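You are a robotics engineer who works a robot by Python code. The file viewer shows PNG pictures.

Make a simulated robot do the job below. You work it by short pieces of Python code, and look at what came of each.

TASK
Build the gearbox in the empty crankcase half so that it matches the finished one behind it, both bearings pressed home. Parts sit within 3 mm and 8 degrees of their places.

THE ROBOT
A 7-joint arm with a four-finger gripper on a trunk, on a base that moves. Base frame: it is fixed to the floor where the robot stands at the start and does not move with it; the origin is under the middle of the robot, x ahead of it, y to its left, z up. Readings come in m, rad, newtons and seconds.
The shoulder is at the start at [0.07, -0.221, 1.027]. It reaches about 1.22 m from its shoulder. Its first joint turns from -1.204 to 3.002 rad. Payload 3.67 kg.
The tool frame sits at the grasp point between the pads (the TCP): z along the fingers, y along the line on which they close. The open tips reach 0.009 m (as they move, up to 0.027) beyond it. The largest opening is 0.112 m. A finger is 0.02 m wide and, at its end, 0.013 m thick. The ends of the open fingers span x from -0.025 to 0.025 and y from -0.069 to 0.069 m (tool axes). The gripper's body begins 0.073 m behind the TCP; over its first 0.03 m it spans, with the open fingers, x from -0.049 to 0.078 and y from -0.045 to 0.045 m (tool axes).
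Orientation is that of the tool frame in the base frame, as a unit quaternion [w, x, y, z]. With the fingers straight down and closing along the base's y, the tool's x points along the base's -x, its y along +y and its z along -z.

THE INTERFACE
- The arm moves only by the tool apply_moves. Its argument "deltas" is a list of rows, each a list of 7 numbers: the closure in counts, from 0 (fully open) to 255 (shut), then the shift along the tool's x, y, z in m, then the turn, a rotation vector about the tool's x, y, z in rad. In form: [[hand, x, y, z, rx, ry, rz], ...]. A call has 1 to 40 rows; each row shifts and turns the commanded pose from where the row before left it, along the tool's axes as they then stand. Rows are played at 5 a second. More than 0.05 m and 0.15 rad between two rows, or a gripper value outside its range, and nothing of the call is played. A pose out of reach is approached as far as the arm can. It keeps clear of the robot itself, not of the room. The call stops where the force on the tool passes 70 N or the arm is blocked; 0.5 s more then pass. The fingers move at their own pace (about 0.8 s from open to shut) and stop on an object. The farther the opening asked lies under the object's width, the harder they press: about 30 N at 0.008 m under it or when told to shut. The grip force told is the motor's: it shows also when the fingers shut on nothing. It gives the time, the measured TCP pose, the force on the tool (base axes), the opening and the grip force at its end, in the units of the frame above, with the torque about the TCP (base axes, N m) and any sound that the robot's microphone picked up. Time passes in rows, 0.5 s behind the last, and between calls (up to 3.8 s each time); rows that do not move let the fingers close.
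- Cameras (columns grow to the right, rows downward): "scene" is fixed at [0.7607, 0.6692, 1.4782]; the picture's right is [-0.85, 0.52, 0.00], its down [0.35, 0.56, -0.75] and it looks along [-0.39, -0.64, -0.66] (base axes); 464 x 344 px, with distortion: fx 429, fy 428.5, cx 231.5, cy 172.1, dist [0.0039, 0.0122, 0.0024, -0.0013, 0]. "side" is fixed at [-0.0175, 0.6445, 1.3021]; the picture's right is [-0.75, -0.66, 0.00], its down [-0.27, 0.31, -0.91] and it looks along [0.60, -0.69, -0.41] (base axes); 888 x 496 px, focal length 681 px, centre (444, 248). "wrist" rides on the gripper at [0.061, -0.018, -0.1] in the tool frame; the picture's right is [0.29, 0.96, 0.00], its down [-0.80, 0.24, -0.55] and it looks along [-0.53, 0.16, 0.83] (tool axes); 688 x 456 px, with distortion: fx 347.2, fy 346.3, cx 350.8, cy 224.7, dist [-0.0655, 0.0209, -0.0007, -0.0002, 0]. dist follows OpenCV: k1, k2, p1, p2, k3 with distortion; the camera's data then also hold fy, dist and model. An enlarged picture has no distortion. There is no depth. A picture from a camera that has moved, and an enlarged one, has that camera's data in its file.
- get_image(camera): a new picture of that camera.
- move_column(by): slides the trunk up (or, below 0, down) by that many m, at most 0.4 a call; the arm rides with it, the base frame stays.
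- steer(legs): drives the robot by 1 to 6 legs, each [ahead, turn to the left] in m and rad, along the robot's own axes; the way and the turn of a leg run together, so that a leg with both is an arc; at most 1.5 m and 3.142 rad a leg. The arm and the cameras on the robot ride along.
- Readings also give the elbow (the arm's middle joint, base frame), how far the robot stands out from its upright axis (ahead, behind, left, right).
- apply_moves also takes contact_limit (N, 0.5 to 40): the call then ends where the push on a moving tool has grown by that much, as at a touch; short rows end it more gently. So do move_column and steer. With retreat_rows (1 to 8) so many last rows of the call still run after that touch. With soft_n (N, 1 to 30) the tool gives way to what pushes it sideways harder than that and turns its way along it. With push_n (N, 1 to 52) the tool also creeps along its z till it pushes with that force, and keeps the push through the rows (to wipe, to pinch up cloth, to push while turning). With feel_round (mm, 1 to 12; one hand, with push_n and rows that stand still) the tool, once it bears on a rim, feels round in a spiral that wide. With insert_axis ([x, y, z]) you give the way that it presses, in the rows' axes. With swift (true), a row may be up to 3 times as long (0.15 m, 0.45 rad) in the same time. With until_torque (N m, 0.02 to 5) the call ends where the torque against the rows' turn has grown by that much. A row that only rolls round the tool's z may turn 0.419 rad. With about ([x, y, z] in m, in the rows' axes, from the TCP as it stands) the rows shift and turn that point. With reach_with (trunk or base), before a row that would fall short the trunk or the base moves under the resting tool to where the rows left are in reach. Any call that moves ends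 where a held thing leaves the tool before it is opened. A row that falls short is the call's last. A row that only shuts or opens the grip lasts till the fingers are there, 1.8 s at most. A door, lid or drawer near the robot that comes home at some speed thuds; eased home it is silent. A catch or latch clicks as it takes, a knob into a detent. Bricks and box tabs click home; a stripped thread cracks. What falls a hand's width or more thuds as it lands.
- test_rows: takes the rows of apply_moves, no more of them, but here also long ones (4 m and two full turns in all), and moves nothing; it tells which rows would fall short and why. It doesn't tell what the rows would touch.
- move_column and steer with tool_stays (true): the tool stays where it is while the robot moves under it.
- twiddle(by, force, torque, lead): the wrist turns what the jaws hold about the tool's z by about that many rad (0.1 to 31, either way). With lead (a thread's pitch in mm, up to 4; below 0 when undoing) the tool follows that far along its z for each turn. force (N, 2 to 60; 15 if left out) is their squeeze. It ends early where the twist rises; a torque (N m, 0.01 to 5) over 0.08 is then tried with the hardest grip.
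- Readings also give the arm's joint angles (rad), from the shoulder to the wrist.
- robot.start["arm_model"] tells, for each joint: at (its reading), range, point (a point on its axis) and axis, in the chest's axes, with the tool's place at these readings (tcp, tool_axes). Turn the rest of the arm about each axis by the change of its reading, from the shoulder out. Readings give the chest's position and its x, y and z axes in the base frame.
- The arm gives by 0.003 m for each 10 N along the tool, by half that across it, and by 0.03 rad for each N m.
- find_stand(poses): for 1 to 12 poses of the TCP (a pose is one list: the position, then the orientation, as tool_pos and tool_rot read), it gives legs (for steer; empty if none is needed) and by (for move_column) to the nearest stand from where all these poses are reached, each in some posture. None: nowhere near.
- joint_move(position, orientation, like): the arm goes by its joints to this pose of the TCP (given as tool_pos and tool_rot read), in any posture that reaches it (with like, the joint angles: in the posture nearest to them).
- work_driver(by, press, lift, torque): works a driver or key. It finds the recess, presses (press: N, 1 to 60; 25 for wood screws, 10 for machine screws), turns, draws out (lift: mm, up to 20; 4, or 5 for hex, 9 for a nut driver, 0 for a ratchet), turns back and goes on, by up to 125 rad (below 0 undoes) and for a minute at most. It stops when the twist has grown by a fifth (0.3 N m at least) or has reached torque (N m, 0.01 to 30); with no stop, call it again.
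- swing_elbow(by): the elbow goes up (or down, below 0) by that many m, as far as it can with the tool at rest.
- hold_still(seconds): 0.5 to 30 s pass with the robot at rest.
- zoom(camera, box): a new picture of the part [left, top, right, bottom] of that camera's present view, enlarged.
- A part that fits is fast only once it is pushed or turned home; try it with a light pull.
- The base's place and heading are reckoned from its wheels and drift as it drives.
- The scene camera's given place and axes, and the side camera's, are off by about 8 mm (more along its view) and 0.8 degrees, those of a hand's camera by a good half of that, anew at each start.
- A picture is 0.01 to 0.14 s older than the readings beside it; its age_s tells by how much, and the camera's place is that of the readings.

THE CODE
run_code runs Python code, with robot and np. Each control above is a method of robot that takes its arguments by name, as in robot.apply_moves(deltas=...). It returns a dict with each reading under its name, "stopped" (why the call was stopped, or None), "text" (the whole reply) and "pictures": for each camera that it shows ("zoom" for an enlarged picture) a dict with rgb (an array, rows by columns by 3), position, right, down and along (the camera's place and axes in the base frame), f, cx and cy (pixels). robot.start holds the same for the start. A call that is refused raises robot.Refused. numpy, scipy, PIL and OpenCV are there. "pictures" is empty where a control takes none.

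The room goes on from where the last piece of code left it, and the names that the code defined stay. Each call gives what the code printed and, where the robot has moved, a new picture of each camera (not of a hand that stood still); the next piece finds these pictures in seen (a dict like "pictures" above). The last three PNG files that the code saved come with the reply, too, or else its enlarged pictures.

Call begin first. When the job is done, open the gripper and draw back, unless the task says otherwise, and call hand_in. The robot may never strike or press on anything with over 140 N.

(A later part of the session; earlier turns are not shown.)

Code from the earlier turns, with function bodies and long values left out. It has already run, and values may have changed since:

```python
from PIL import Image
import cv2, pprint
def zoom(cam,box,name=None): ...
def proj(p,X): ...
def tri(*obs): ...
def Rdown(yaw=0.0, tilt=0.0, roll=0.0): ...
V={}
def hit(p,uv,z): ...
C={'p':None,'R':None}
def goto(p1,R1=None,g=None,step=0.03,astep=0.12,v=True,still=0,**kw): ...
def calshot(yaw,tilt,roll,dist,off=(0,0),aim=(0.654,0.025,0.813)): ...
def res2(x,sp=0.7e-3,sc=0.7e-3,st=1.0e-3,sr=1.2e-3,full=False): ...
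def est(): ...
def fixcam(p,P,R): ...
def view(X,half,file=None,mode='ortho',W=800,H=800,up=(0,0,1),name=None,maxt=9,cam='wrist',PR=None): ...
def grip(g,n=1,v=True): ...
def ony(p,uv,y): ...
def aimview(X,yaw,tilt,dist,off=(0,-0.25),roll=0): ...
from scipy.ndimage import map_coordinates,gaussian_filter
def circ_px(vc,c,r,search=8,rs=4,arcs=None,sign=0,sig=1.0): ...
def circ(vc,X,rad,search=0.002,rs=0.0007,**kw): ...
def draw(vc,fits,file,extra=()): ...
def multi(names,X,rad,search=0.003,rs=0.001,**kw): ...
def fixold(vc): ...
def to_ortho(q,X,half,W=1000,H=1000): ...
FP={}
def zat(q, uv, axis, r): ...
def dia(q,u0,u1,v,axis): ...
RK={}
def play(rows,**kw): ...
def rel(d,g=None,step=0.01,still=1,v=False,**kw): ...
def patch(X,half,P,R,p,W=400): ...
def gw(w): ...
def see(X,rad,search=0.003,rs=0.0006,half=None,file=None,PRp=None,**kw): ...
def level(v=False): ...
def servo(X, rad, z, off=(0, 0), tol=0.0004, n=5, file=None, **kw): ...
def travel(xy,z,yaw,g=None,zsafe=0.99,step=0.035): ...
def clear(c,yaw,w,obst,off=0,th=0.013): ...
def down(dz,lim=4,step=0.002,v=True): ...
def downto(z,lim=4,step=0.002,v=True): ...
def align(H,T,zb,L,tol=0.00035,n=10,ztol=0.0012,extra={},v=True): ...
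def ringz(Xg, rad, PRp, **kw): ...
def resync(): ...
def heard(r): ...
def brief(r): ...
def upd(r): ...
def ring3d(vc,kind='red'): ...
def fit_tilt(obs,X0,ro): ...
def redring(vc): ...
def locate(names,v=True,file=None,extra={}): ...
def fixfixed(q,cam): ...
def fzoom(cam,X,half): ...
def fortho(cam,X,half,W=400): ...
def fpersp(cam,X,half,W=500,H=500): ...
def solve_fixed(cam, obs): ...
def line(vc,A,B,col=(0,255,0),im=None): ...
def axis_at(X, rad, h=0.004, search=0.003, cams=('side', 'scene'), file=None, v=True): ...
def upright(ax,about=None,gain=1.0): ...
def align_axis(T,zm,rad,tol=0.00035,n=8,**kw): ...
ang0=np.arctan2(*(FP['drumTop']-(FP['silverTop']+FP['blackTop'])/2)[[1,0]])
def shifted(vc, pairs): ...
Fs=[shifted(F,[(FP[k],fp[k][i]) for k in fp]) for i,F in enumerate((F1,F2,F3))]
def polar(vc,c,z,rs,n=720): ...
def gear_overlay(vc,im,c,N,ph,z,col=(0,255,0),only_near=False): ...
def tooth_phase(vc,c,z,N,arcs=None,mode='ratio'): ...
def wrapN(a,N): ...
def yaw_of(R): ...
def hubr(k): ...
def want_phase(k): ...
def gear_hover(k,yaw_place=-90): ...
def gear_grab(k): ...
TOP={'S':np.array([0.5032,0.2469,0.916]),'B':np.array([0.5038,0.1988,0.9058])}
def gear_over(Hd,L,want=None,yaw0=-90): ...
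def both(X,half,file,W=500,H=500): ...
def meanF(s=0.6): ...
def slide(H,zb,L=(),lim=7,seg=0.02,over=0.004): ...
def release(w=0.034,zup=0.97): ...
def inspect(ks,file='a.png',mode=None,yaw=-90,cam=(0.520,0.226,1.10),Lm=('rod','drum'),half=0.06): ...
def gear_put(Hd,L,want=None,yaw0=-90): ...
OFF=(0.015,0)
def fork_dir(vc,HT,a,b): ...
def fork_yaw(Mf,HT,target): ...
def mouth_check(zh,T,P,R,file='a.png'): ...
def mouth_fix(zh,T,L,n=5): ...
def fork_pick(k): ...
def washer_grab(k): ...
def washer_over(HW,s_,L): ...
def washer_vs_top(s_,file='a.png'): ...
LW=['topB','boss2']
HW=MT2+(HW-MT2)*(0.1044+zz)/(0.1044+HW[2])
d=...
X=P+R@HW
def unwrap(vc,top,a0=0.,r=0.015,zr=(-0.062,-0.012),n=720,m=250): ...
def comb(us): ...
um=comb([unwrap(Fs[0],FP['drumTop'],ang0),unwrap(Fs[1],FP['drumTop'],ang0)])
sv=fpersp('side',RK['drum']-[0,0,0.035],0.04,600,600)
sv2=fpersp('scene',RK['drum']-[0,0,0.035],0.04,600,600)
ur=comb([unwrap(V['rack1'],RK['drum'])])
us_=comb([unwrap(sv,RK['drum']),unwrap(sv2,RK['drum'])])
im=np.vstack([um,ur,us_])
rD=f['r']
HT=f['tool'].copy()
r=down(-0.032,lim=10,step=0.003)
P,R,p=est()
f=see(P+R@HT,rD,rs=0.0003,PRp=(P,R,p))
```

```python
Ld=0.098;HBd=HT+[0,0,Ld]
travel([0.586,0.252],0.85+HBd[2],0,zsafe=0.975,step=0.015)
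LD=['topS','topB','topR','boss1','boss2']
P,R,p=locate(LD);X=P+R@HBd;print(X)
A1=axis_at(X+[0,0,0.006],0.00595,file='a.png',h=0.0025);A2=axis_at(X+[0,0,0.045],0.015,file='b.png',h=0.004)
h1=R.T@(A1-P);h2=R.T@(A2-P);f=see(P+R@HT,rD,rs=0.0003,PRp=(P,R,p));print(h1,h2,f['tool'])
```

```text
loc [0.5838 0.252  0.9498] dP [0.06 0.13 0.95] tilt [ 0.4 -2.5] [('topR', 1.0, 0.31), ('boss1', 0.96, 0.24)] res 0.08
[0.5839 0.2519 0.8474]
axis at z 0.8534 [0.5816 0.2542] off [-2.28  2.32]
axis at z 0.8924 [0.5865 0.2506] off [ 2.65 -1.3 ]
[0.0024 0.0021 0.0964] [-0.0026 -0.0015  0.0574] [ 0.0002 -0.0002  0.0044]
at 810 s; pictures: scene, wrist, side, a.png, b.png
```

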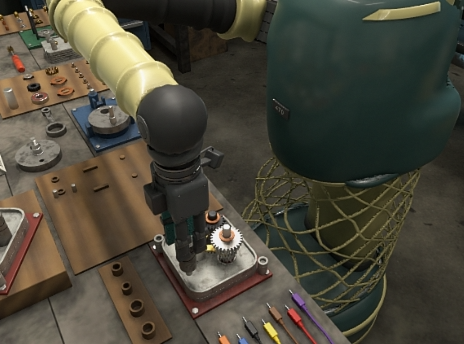

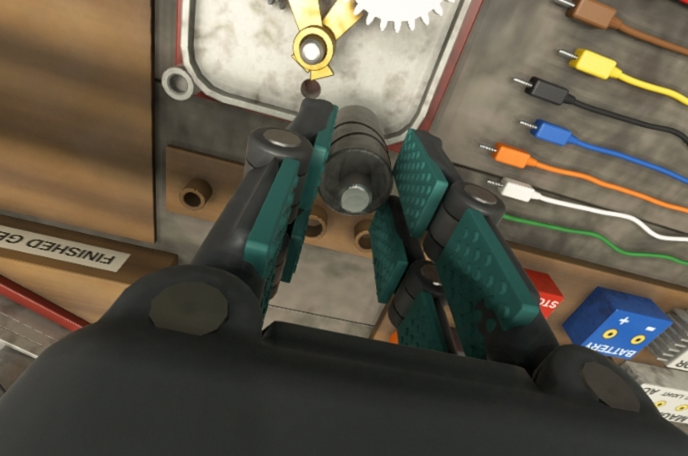

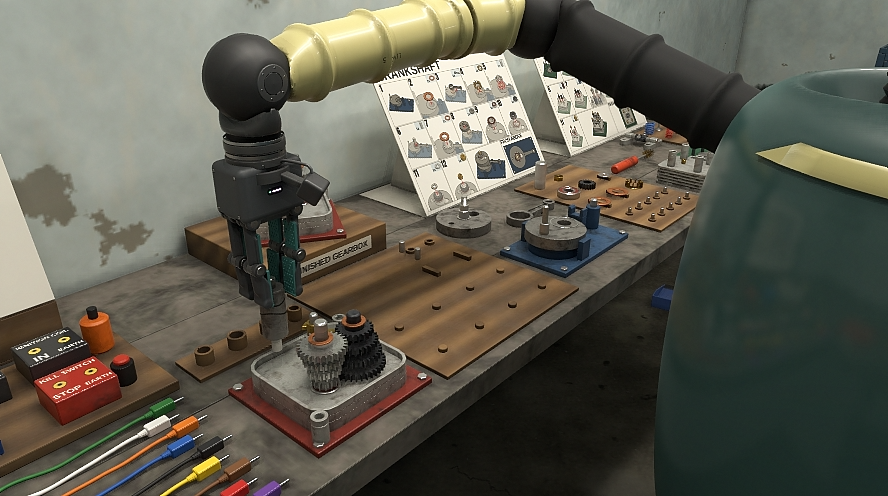

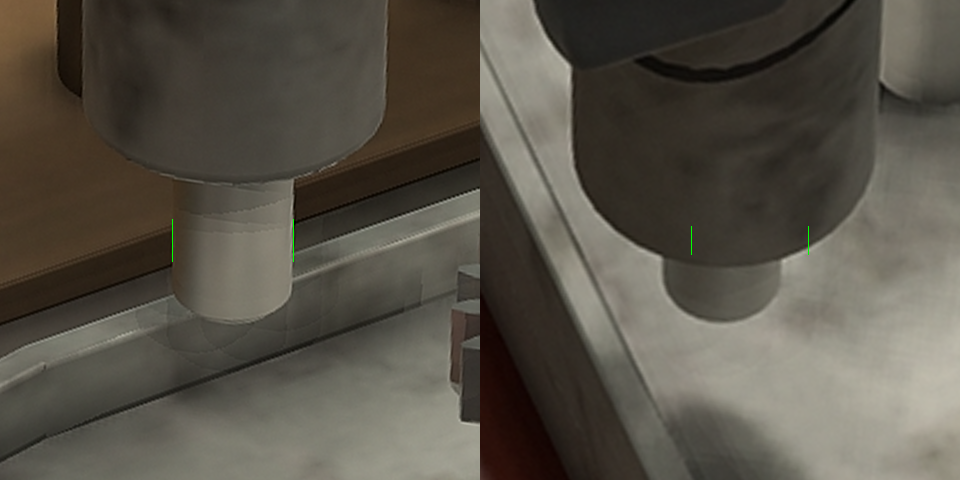

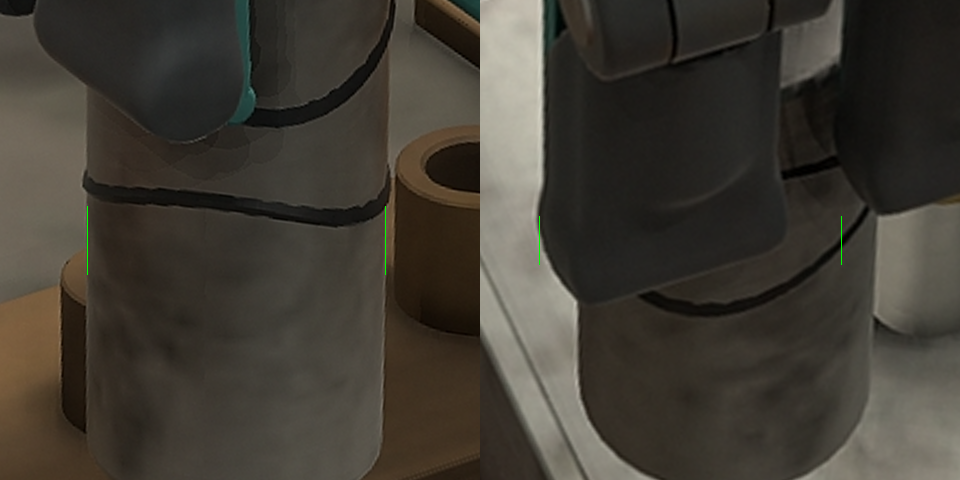

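```python
A1=axis_at(X+[0,0,0.0005],0.0059,file='a.png',h=0.001,search=0.0015);A2=axis_at(X+[0,0,0.027],0.015,file='b.png',h=0.002,search=0.0015)
h1=R.T@(A1-P);h2=R.T@(A2-P);print(h1,h2)
```

```text
axis at z 0.8479 [0.5841 0.2527] off [0.23 0.85]
axis at z 0.8744 [0.5836 0.2527] off [-0.26  0.81]
[-0.0001  0.0006  0.1019] [0.0003 0.0006 0.0754]
at 810 s; pictures: a.png, b.png
```

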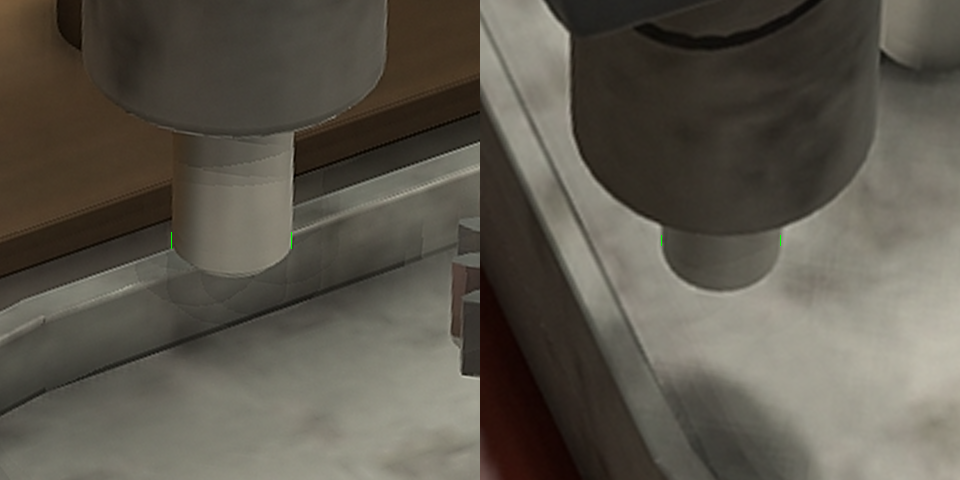

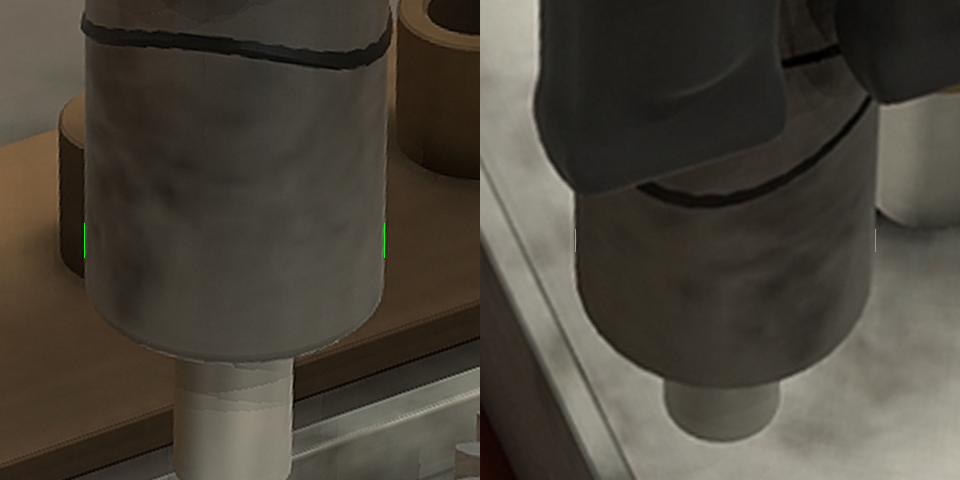

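```python
HBd=np.array([0.0001,0.0006,HT[2]+Ld]);DH=np.array([0.5779,0.2227])
sl=(HBd-HT)/Ld;upright(sl,HBd)
LD=['topS','topB','topR','boss1']
P,R,p=locate(LD);X=P+R@HBd
r=rel([0.5835-X[0],DH[1]-X[1],0],step=0.004,contact_limit=4);assert not r['stopped']
P,R,p=locate(LD);X=P+R@HBd;print(X)
r=down(X[2]-0.834,lim=4,step=0.002);assert not r['stopped']
P,R,p=locate(LD);X=P+R@HBd;print(X)
r=rel([DH[0]+0.0008-X[0],DH[1]-X[1],0],step=0.001,contact_limit=4)
P,R,p,e=align(HBd,DH,0.8335,LD,n=8,tol=0.0004)
ims=[]
for cam in('scene','side'):
    vc=fpersp(cam,np.r_[DH,0.842],0.025,500,500);im=vc['rgb'].copy()
    for rr,z0,z1 in((0.00595,0.83,0.84),(0.015,0.858,0.868)):
        for sg in(-1,1):
            o=vc['right']*rr*sg;line(vc,np.r_[DH,z0]+o,np.r_[DH,z1]+o,im=im)
    ims.append(im)
Image.fromarray(np.hstack(ims)).save('a.png')
```

```text
axis tilt mrad before [2.4 9.2] after [-5.5  2.5]
loc [0.5842 0.2526 0.9501] dP [-0.11  0.24  0.75] tilt [-6.1  5.3] [('topR', 1.0, 0.27), ('boss1', 0.94, 0.23)] res 0.11
loc [0.5843 0.2245 0.9514] dP [-0.54 -0.31  0.93] tilt [-6.3  4.2] [('topR', 0.88, 0.55), ('boss1', 0.88, 0.29)] res 0.06
[0.5838 0.2245 0.8489]
t 814.4 pos [0.5867, 0.2219, 0.9348] F [0.7, -0.5, -4.5] T [-0.03, 0.03, 0.01] w 0.0279 gf 29.5 stop None []
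loc [0.5852 0.2232 0.9374] dP [-1.17  0.75  1.16] tilt [-5.9  5.4] [('topR', 0.88, 0.56), ('boss1', 0.89, 0.31)] res 0.07
[0.5845 0.2232 0.835 ]
loc [0.5783 0.2227 0.9368] dP [-0.49  0.45  0.87] tilt [-5.2  5.2] [('topR', 0.86, 0.59), ('boss1', 0.86, 0.38)] res 0.07
  align err [ 0.26 -0.06 -0.86]
at 816 s; pictures: scene, wrist, side, a.png
```

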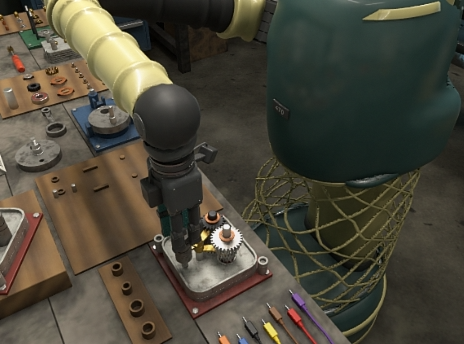

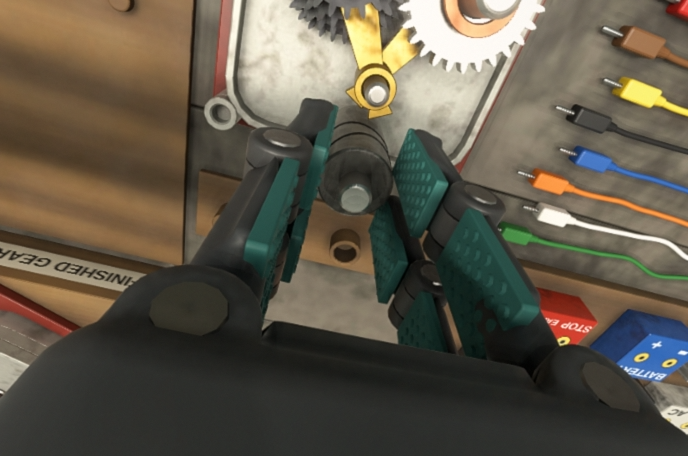

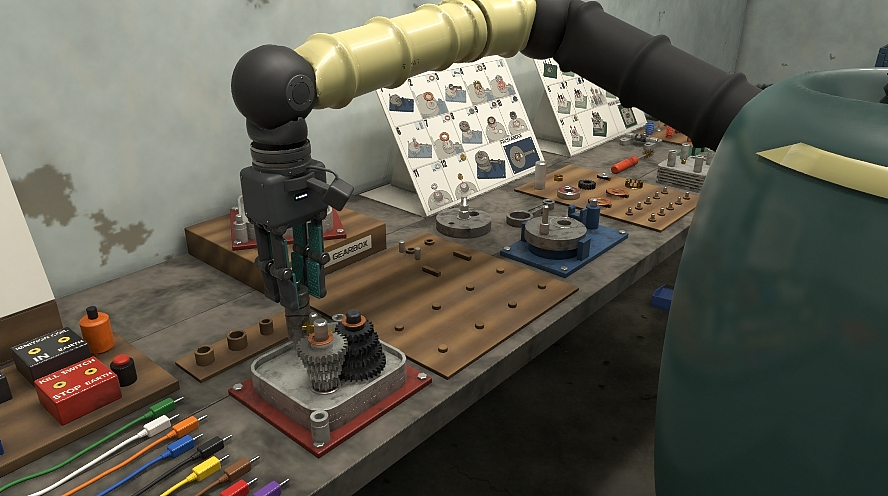

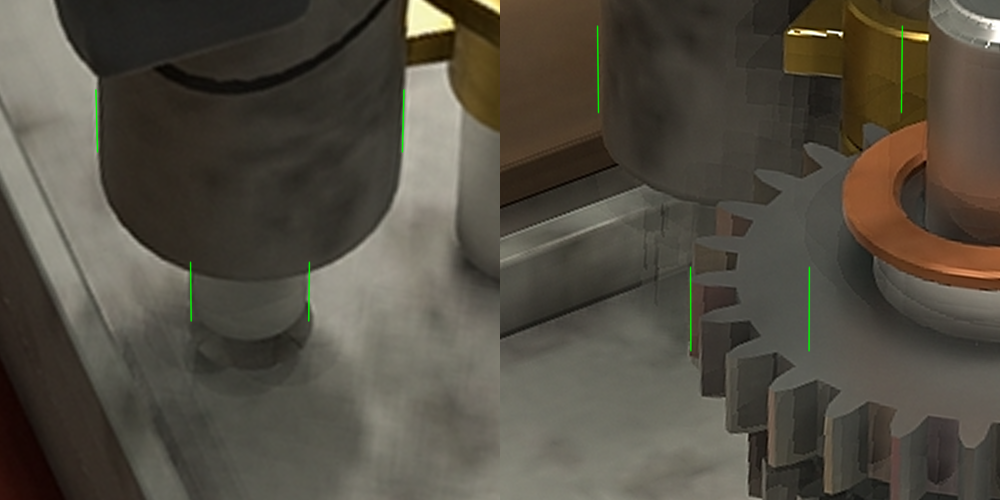

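```python
r=down(0.011,lim=5,step=0.001)
P,R,p=locate(LD);print(P+R@HBd,meanF())
if not r['stopped']:
    ok=slide(HBd,0.8075,['boss1'],lim=7);print(ok)
P,R,p=locate(LD);f=see(P+R@HT,rD,rs=0.0003,PRp=(P,R,p));print('top',f['c'],f['tool'],f['r'])
both([*DH,0.86],0.045,'a.png')
```

```text
t 818.6 pos [0.5792, 0.2232, 0.9251] F [-2.0, 0.1, -2.2] T [0.12, 0.14, 0.02] w 0.0279 gf 29.8 stop None []
loc [0.5784 0.2226 0.925 ] dP [-1.21 -0.13  0.6 ] tilt [-8.4 -0.1] [('topR', 0.94, 0.34), ('boss1', 0.85, 0.37)] res 0.08
[0.5783 0.2224 0.8226] [-0.92  1.46 -3.72]
  at [0.5792 0.2227 0.8083] F [-0.01 -0.35 -2.18] stopped
True
loc [0.5784 0.2236 0.9116] dP [-0.46 -0.01  0.37] tilt [-11.4  -4.3] [('topR', 0.93, 0.32), ('boss1', 0.87, 0.3)] res 0.07
top [0.5786 0.2233 0.9072] [-0.0001 -0.0002  0.0044] 0.004948511216812889
at 823 s; pictures: scene, wrist, side, a.png
```

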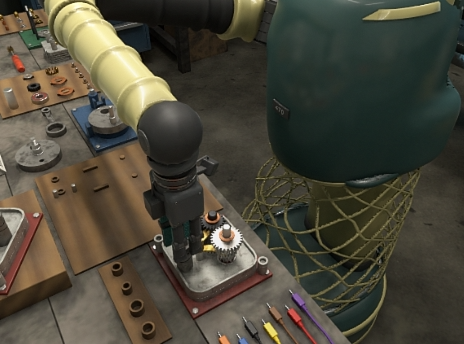

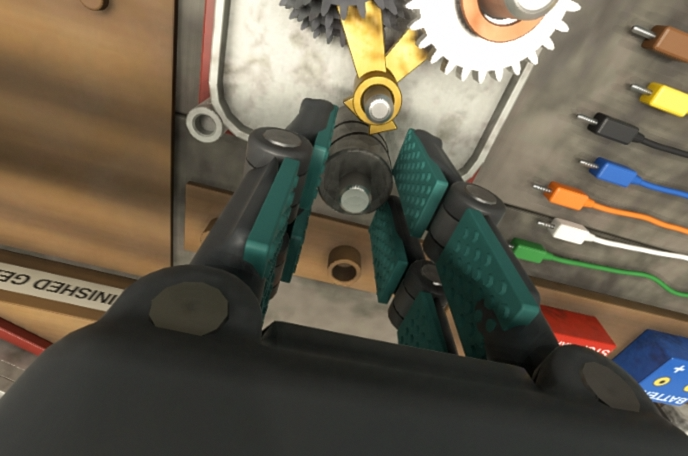

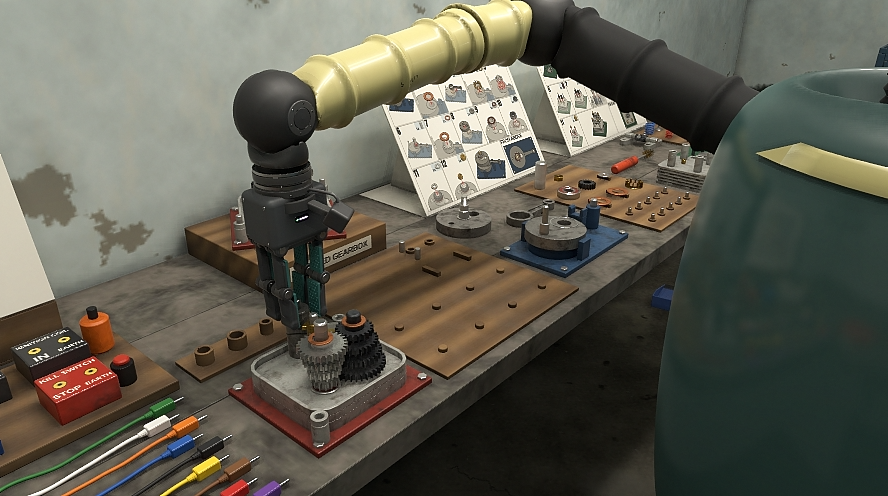

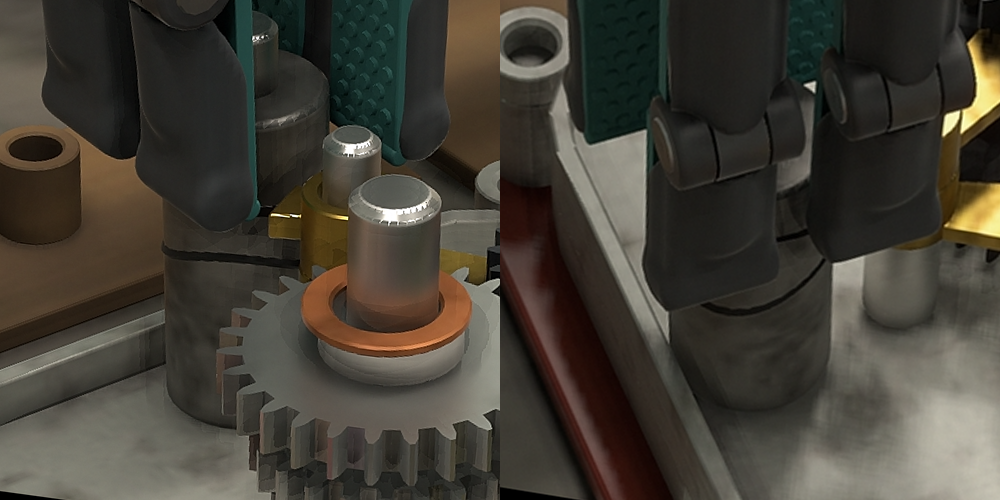

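```python
release(0.038,0.985)
q=fixold(V['b0v']);q2=fixold(V['b6v'])
DW={}
for k,a,b in(('D1',(978,165),(1023,36)),('D2',(966,329),(993,227))):
    DW[k],e=tri((q,a),(q2,b));print(k,DW[k],e)
travel([0.69,-0.10],0.93,0,g=gw(0.07),zsafe=0.985)
vc=view([0.70,-0.115,0.82],0.05,'a.png',W=800,H=700,name='dow')
z=zoom('side',[385,225,445,265],'b.png')
```

```text
D1 [ 0.7271 -0.1098  0.8207] [0.0003885239544979188, 0.00038852395449794584]
D2 [ 0.6866 -0.1064  0.8212] [0.00031102014107075036, 0.0003110201410708736]
at 831 s; pictures: scene, wrist, side, a.png, b.png
```

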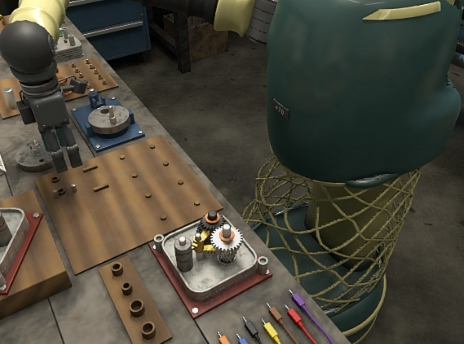

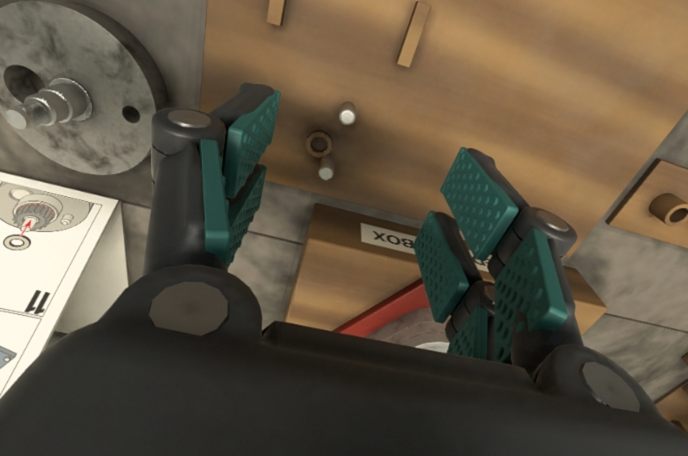

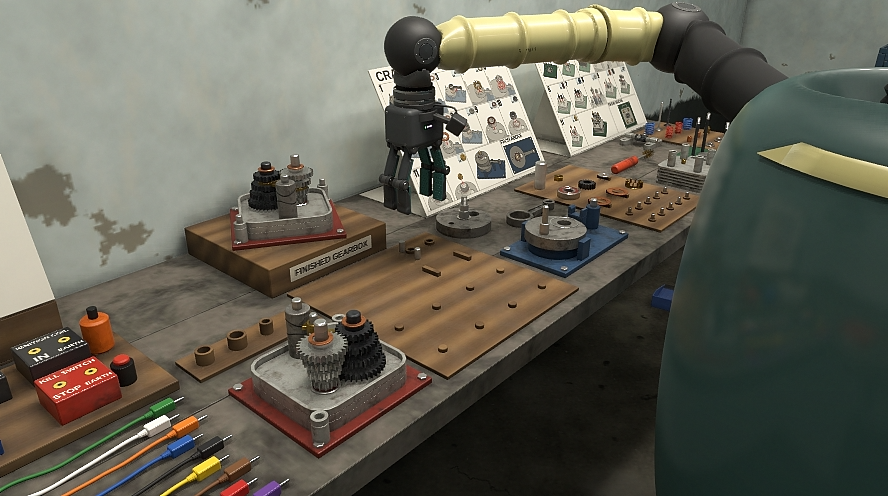

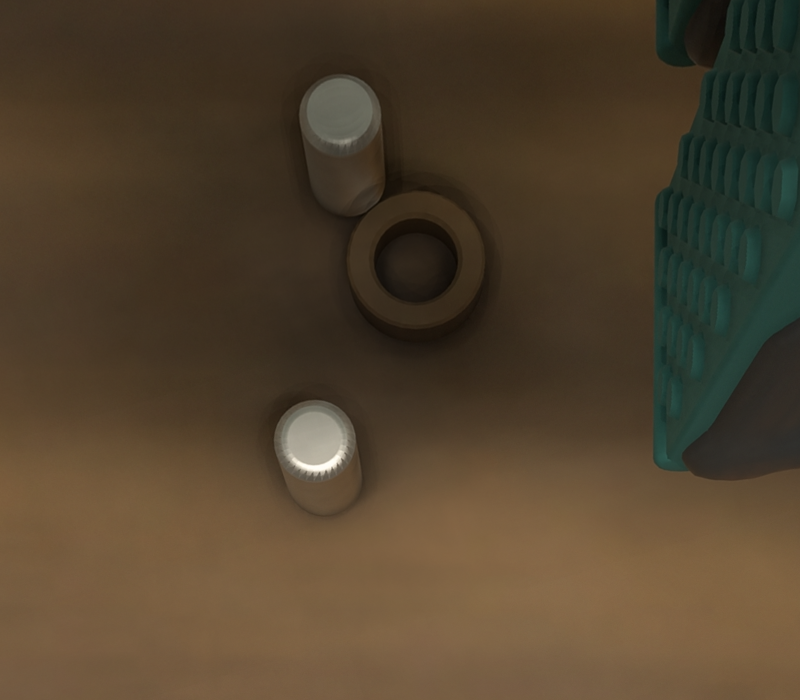

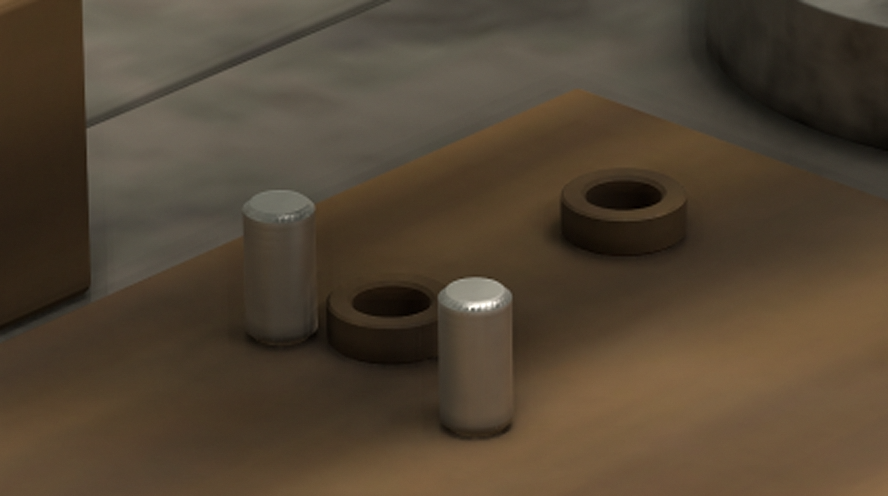

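```python
vc=V['dow'];print(hit(vc,[(314,437),(340,109)],0.826),hit(vc,[(323,478),(347,178)],0.8065))
s2=fixfixed(z,'side');print(tri((vc,(314,437)),(s2,(476,291))),tri((vc,(340,109)),(s2,(279,203))))
DW['D2']=hit(vc,[(314,437)],0.826)[0];DW['D1']=hit(vc,[(340,109)],0.826)[0]
travel([0.671,-0.106],0.93,-90,g=gw(0.024),zsafe=0.95)
travel(DW['D2'][:2]-[0.015,0],0.875,-180,zsafe=0.95)
f=servo(DW['D2'],0.004,0.866,off=OFF,tol=0.0006,rs=0.0005,file='a.png');rW=f['r']
```

```text
[[ 0.6874 -0.1048  0.826 ]
 [ 0.7272 -0.1079  0.826 ]] [[ 0.6874 -0.1045  0.8065]
 [ 0.7273 -0.1077  0.8065]]
(array([ 0.6868, -0.105 ,  0.8269]), [0.0003426566927726389, 0.00034265669277266903]) (array([ 0.7265, -0.1081,  0.8271]), [0.00020279569206430056, 0.00020279569206403485])
 servo [ 0.6873 -0.1056  0.826 ] r 4.21 fr 0.68 err [ 3.4   2.65 -9.84]
 servo [ 0.6867 -0.1058  0.826 ] r 4.02 fr 0.97 err [-0.53  0.11  0.19]
at 841 s; pictures: scene, wrist, side, a.png
```

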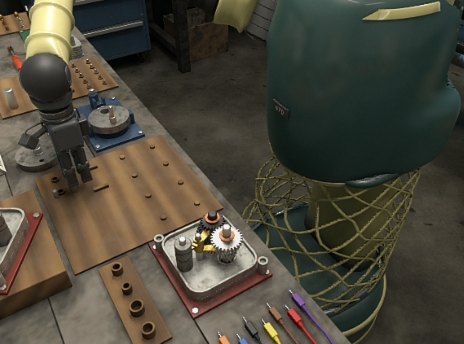

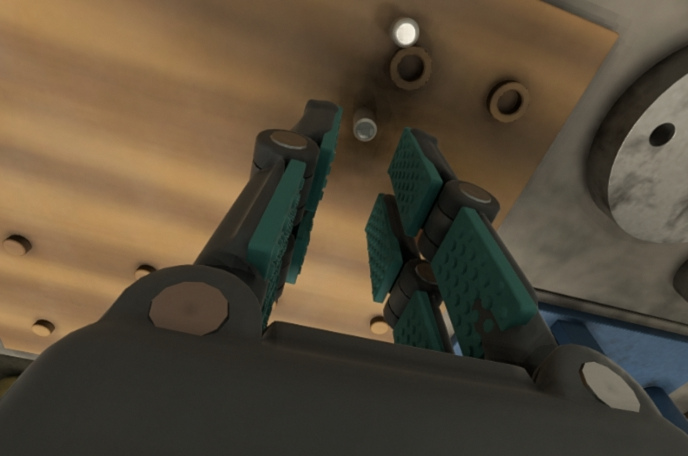

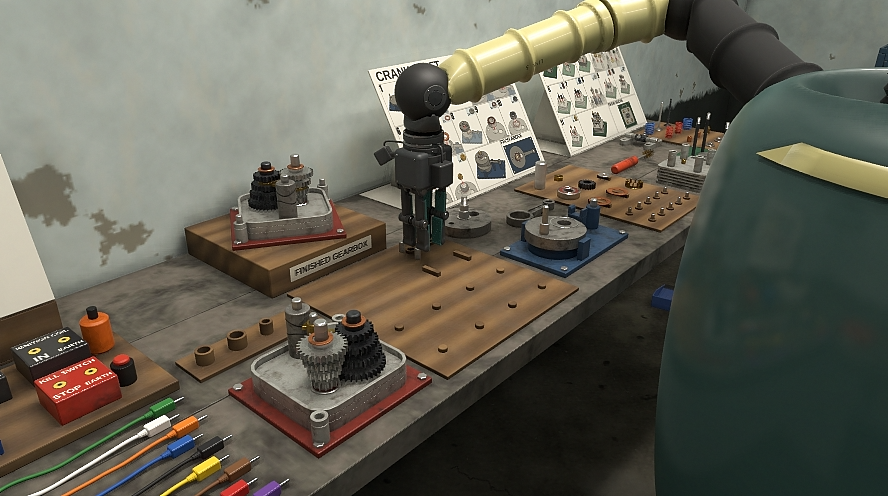

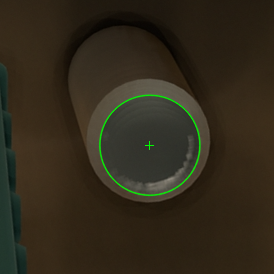

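```python
def dowel_grab(k):
    r=downto(0.8442);assert not r['stopped']
    for i in range(6):
        f=see(DW[k],0.004,rs=0.0003,file='a.png');print(' at',f['tool'],round(f['r']*1e3,2),round(f['fr'],2));assert f['fr']>0.6
        if abs(f['tool'][1])<0.0004 and abs(f['tool'][0]-0.015)<0.0015: break
        rel(f['R']@np.array([f['tool'][0]-0.015,f['tool'][1],0])*0.7)
    grip(gw(0.016),2,v=False)
    r=grip(255,3)
    f=see(DW[k],0.004,rs=0.0003);print('gripped',f['tool'],f['r'],f['fr']);HT=f['tool'].copy()
    rel([0,0,0.025],step=0.004,v=True)
    P,R,p=est();f=see(P+R@HT,0.004,rs=0.0003,PRp=(P,R,p),file='a.png',half=0.014);print('lifted',f['tool'],f['r'],f['fr'])
    return f['tool'].copy()
HT=dowel_grab('D2')
P,R,p=est();both(P+R@(HT+[0,0,0.01]),0.03,'b.png')
```

```text
t 843.9 pos [0.6734, -0.1027, 0.8439] F [0.2, 0.4, 0.1] T [0.0, -0.01, -0.03] w 0.0244 gf 0.1 stop None []
 at [0.0138 0.0021 0.0182] 3.98 0.82
 at [0.0146 0.0011 0.0172] 3.95 0.9
 at [ 0.0157 -0.0002  0.0185] 3.98 0.89
t 846.8 pos [0.671, -0.1063, 0.843] F [0.4, 0.3, 0.5] T [0.03, 0.02, 0.01] w 0.01 gf 30.5 stop None []
gripped [ 0.0161 -0.0002  0.0173] 0.00395763606344745 0.7
t 848.5 pos [0.6712, -0.1049, 0.8681] F [0.1, 0.6, 0.5] T [0.01, -0.03, -0.02] w 0.01 gf 29.9 stop None []
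lifted [0.0168 0.0014 0.0173] 0.004013785614108038 0.6777777777777778
at 849 s; pictures: scene, wrist, side, a.png, b.png
```

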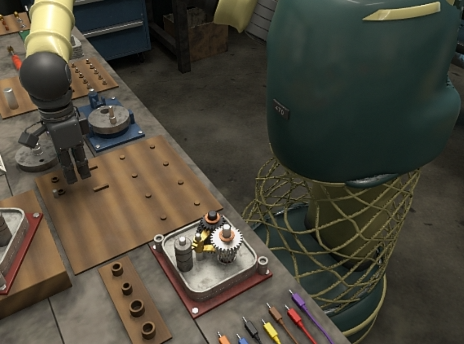

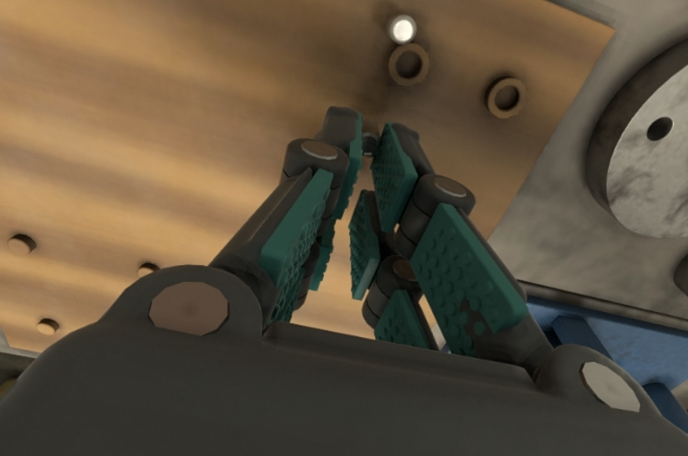

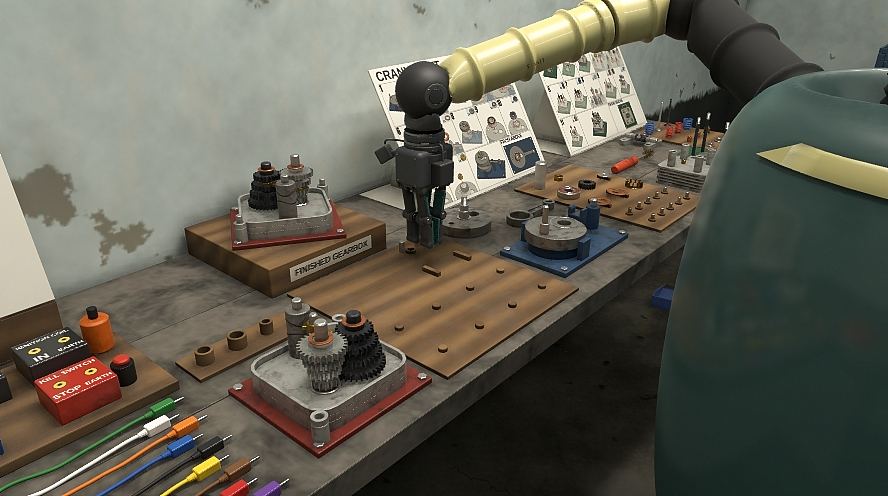

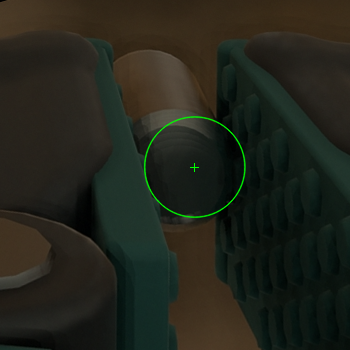

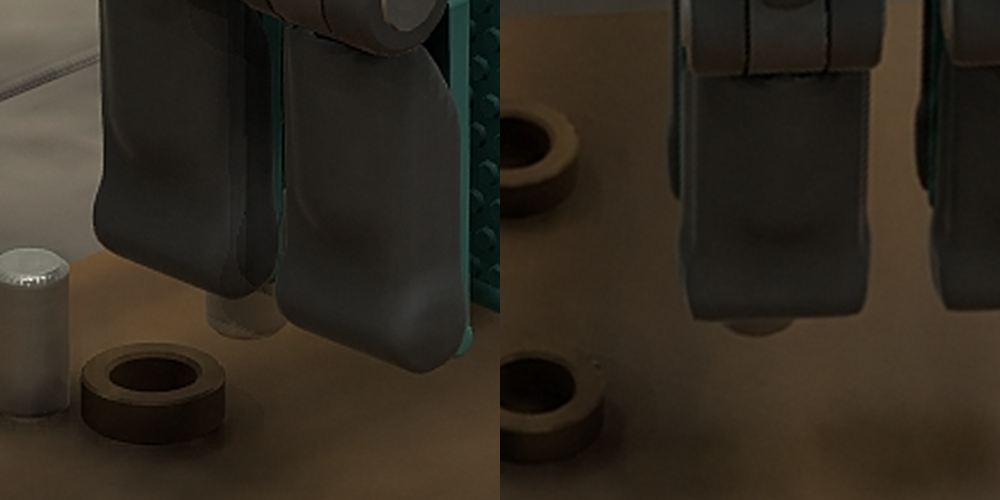

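```python
HT=np.array([0.0159,0,0.0178]);HBw=HT+[0,0,0.020]
def dowel_measure():
    travel([0.585,0.30],0.92,-80,zsafe=0.985)
    P,R,p=locate(['topS','topR','boss2']);X=P+R@HBw
    A=axis_at(X+[0,0,0.002],0.00495,h=0.0012,search=0.002,file='a.png');h=R.T@(A-P);print('tool',h)
    vc=view(X,0.014,'b.png',W=500,H=500,PR=(P,R))
    im=(255*(vc['rgb']/255.)**0.6).astype(np.uint8);vc2=dict(vc);vc2['rgb']=im
    draw(vc2,[],'b.png',[(P+R@(HBw-[0,0,0.001]),0.00495,(0,255,0)),(P+R@HT,0.004,(255,0,0))])
    return h
h=dowel_measure()
```

```text
loc [0.5828 0.2986 0.9199] dP [-0.88  0.1   0.34] tilt [-1.4  0.8] [('boss2', 0.97, 0.22)] res 0.01
axis at z 0.8841 [0.5801 0.3151] off [-0.01  0.81]
tool [0.0167 0.0001 0.0358]
at 854 s; pictures: scene, wrist, side, a.png, b.png
```

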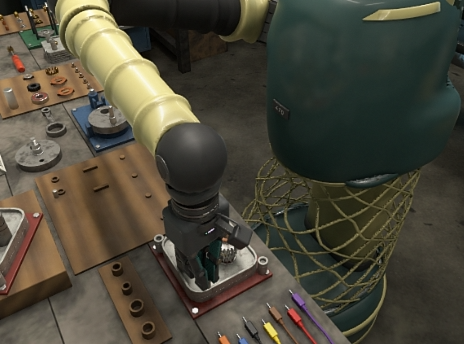

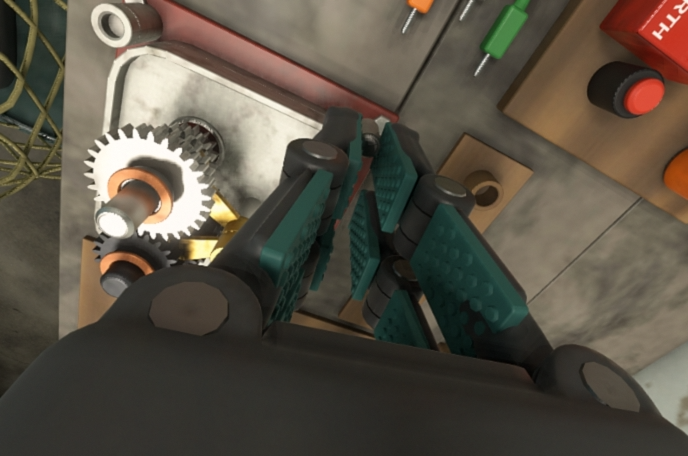

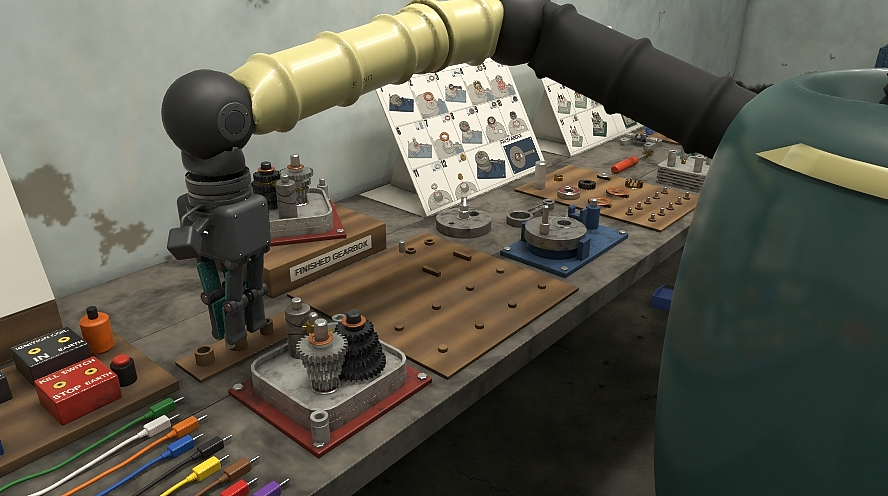

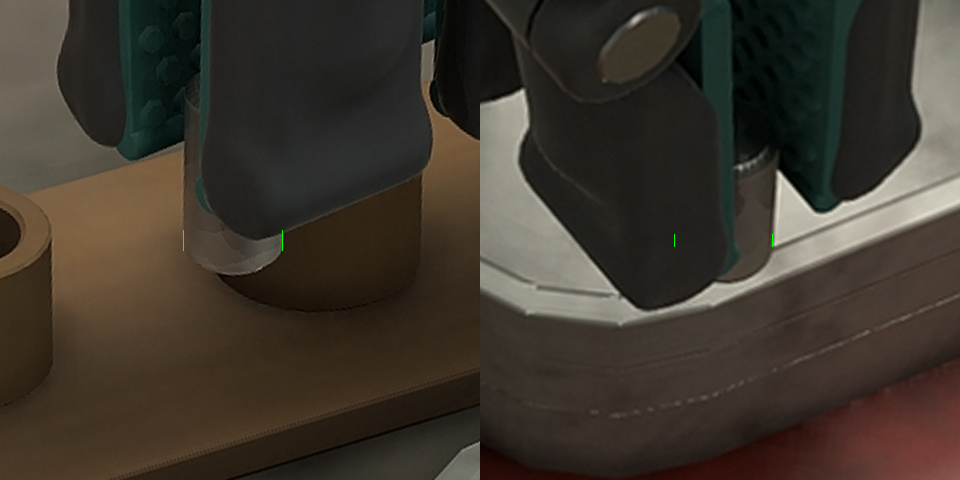

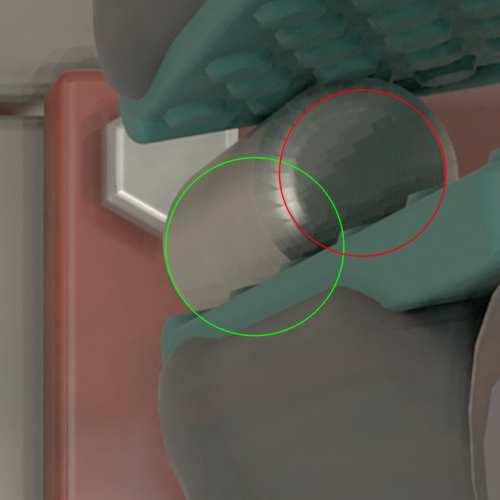

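```python
HT=np.array([0.0162,0,0.0178]);HBw=HT+[0,0,0.020]
B2_=np.array([0.4561,0.2947]);B1_=np.array([0.5939,0.1466])
travel(B2_-[0.0162+0.02,0],0.895,-180,zsafe=0.985)
P,R,p=est()
fb=see([*B2_,0.841],0.00907,rs=0.0003,PRp=(P,R,p),file='a.png');fh=see([*B2_,0.841],0.0062,rs=0.0003,PRp=(P,R,p));print(fb['c'],fb['r'],fb['fr'],fh['c'],fh['r'],fh['fr'])
fs=see(TOP['S'],0.0055,rs=0.0003,PRp=(P,R,p),file='b.png');print(fs['c'],fs['r'],fs['fr'],fs['e'],TOP['S'])
```

```text
[0.4561 0.2945 0.841 ] 0.009260298973313234 0.9 [0.4562 0.2947 0.841 ] 0.006290997961296756 0.9222222222222223
Traceback (most recent call last):
  File "code105", line 7, in <module>
    fs=see(TOP['S'],0.0055,rs=0.0003,PRp=(P,R,p),file='b.png');print(fs['c'],fs['r'],fs['fr'],fs['e'],TOP['S'])
  File "code29", line 6, in see
    f=circ(vc,X,rad,search=search,rs=rs,**kw);f['P']=P;f['R']=R
  File "code24", line 35, in circ
    X=np.array(X,float);k=vc['f']/(vc['position'][2]-X[2])
                          ~~^^^^^
TypeError: 'NoneType' object is not subscriptable
at 861 s; pictures: scene, wrist, side, a.png
```

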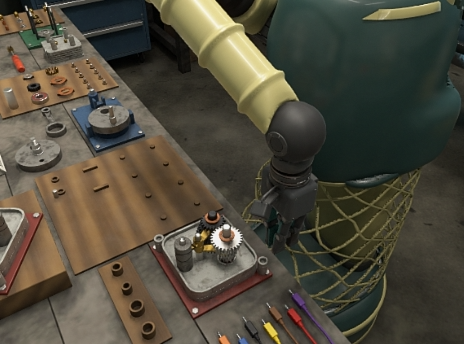

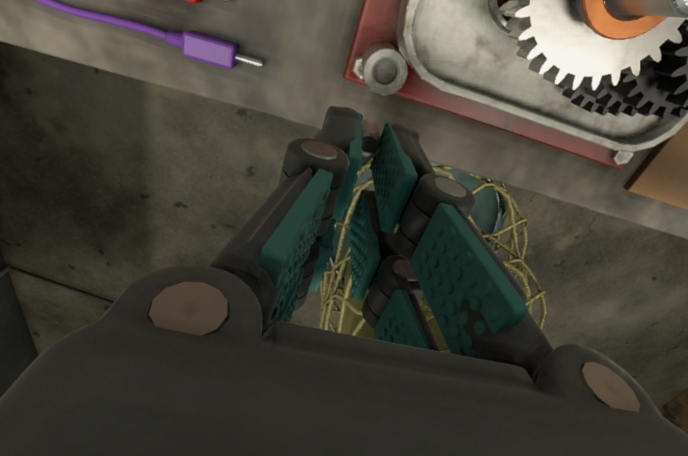

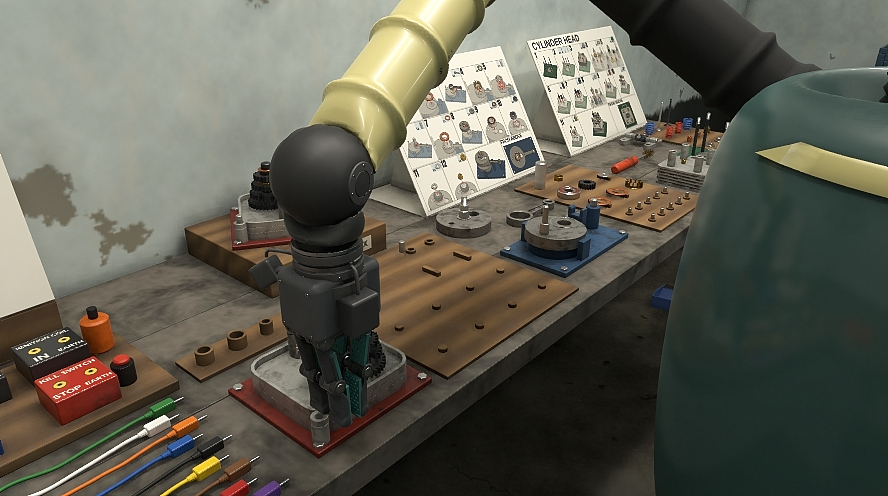

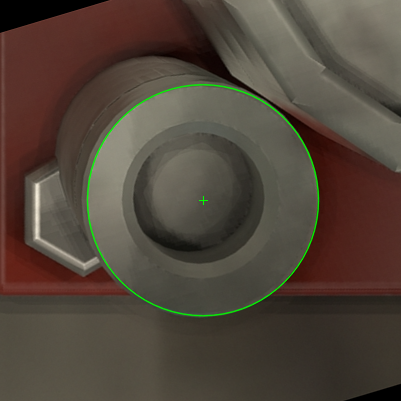

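```python
def boss_err(B,arcs,file='a.png'):
    P,R,p=est();X=P+R@HBw
    f=see([*B,0.841],0.0091,rs=0,search=0.002,PRp=(P,R,p),arcs=arcs,half=0.016)
    vc2=dict(f['vc']);vc2['rgb']=(255*(vc2['rgb']/255.)**0.7).astype(np.uint8)
    draw(vc2,[f],file,[(P+R@(HBw-[0,0,0.001]),0.00495,(255,255,0)),(f['c'],0.0062,(255,0,0))])
    e=f['c']-X;print('boss',f['c'],round(f['fr'],2),round(f['e'],2),'err',np.round(e*1e3,2));return e
P,R,p=est();e=fh['c']-(P+R@HBw);rel([e[0],e[1],0],step=0.005)
P,R,p=est();down((P+R@HBw)[2]-0.846,lim=4,v=False)
ARC=[(235,350)]
e=boss_err(B2_,ARC)
```

```text
boss [0.4576 0.295  0.841 ] 0.9 0.67 err [ 2.37  3.   -4.36]
at 863 s; pictures: scene, wrist, side, a.png
```

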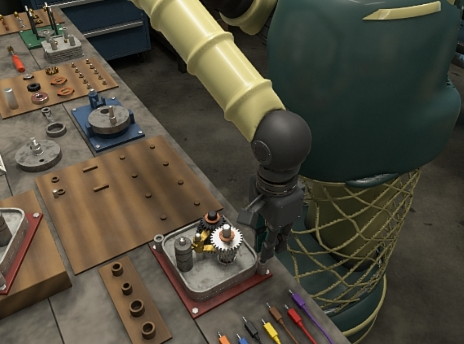

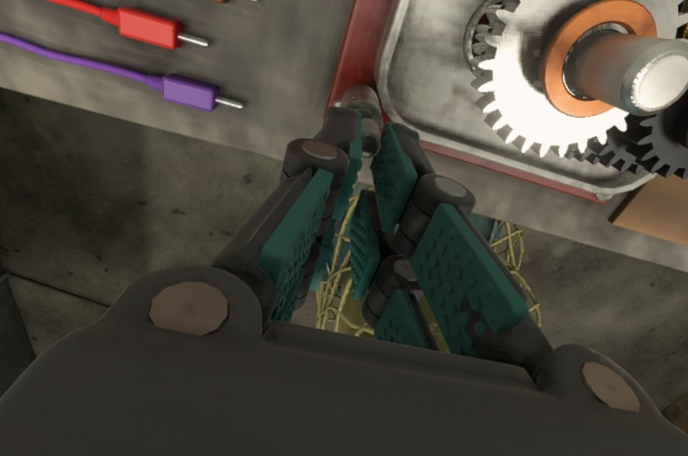

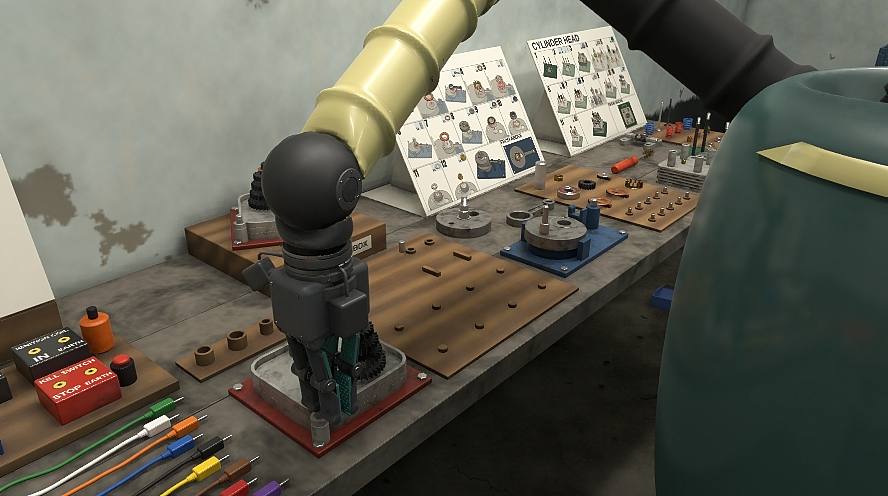

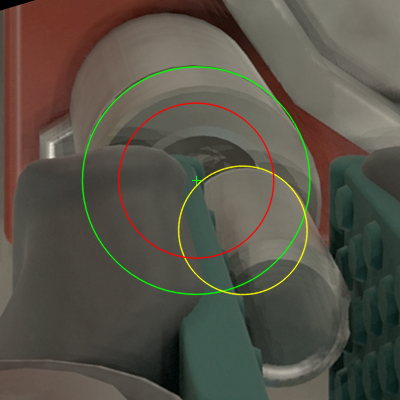

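```python
def boss_err(B,arcs,file='a.png'):
    P,R,p=est();X=P+R@HBw
    vc=patch(np.array([*B,0.841]),0.016,P,R,p,400);k=400/0.032
    g=gaussian_filter(np.log(vc['rgb'].astype(np.float32).mean(-1)+20),1.0);gy,gx=np.gradient(g)
    th=np.radians(np.arange(arcs[0],arcs[1],2.));cs,sn=np.cos(th),np.sin(th);best=(-1,)
    for du in np.arange(-16,16.1,0.5):
        for dv in np.arange(-16,16.1,0.5):
            sc_=1
            for rr in(0.00912,0.00625):
                x=199.5+du+rr*k*cs;y=199.5+dv+rr*k*sn
                sc_*=np.sqrt(np.abs(map_coordinates(gx,[y,x],order=1)*cs+map_coordinates(gy,[y,x],order=1)*sn).clip(0,0.05)).mean()
            if sc_>best[0]: best=(sc_,du,dv)
    c=hit(vc,[(199.5+best[1],199.5+best[2])],0.841)[0]
    vc2=dict(vc);vc2['rgb']=(255*(vc['rgb']/255.)**0.7).astype(np.uint8)
    draw(vc2,[],file,[(P+R@(HBw-[0,0,0.001]),0.00495,(255,255,0)),(c,0.00625,(255,0,0)),(c,0.00912,(0,255,0))])
    e=c-X;print('boss',c,'err',np.round(e*1e3,2));return e
def boss_align(B,arcs,n=8):
    for i in range(n):
        e=boss_err(B,arcs)
        if np.linalg.norm(e[:2])<0.00045 and -0.005<e[2]<-0.0015 or i==n-1: break
        d=np.r_[e[:2]*(0.6 if np.linalg.norm(e[:2])<0.0012 else 0.9),0]
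        if not -0.005<e[2]<-0.002: d[2]=e[2]+0.0035
        rel(d)
    return e
e=boss_align(B2_,(225,335))
```

```text
boss [0.4557 0.2943 0.841 ] err [ 0.43  2.34 -4.36]
boss [0.4567 0.2947 0.841 ] err [-0.68  1.06 -5.14]
boss [0.4559 0.2939 0.841 ] err [-0.37 -0.86 -5.35]
boss [0.456  0.2944 0.841 ] err [-0.    0.26 -3.41]
at 865 s; pictures: scene, wrist, side, a.png
```

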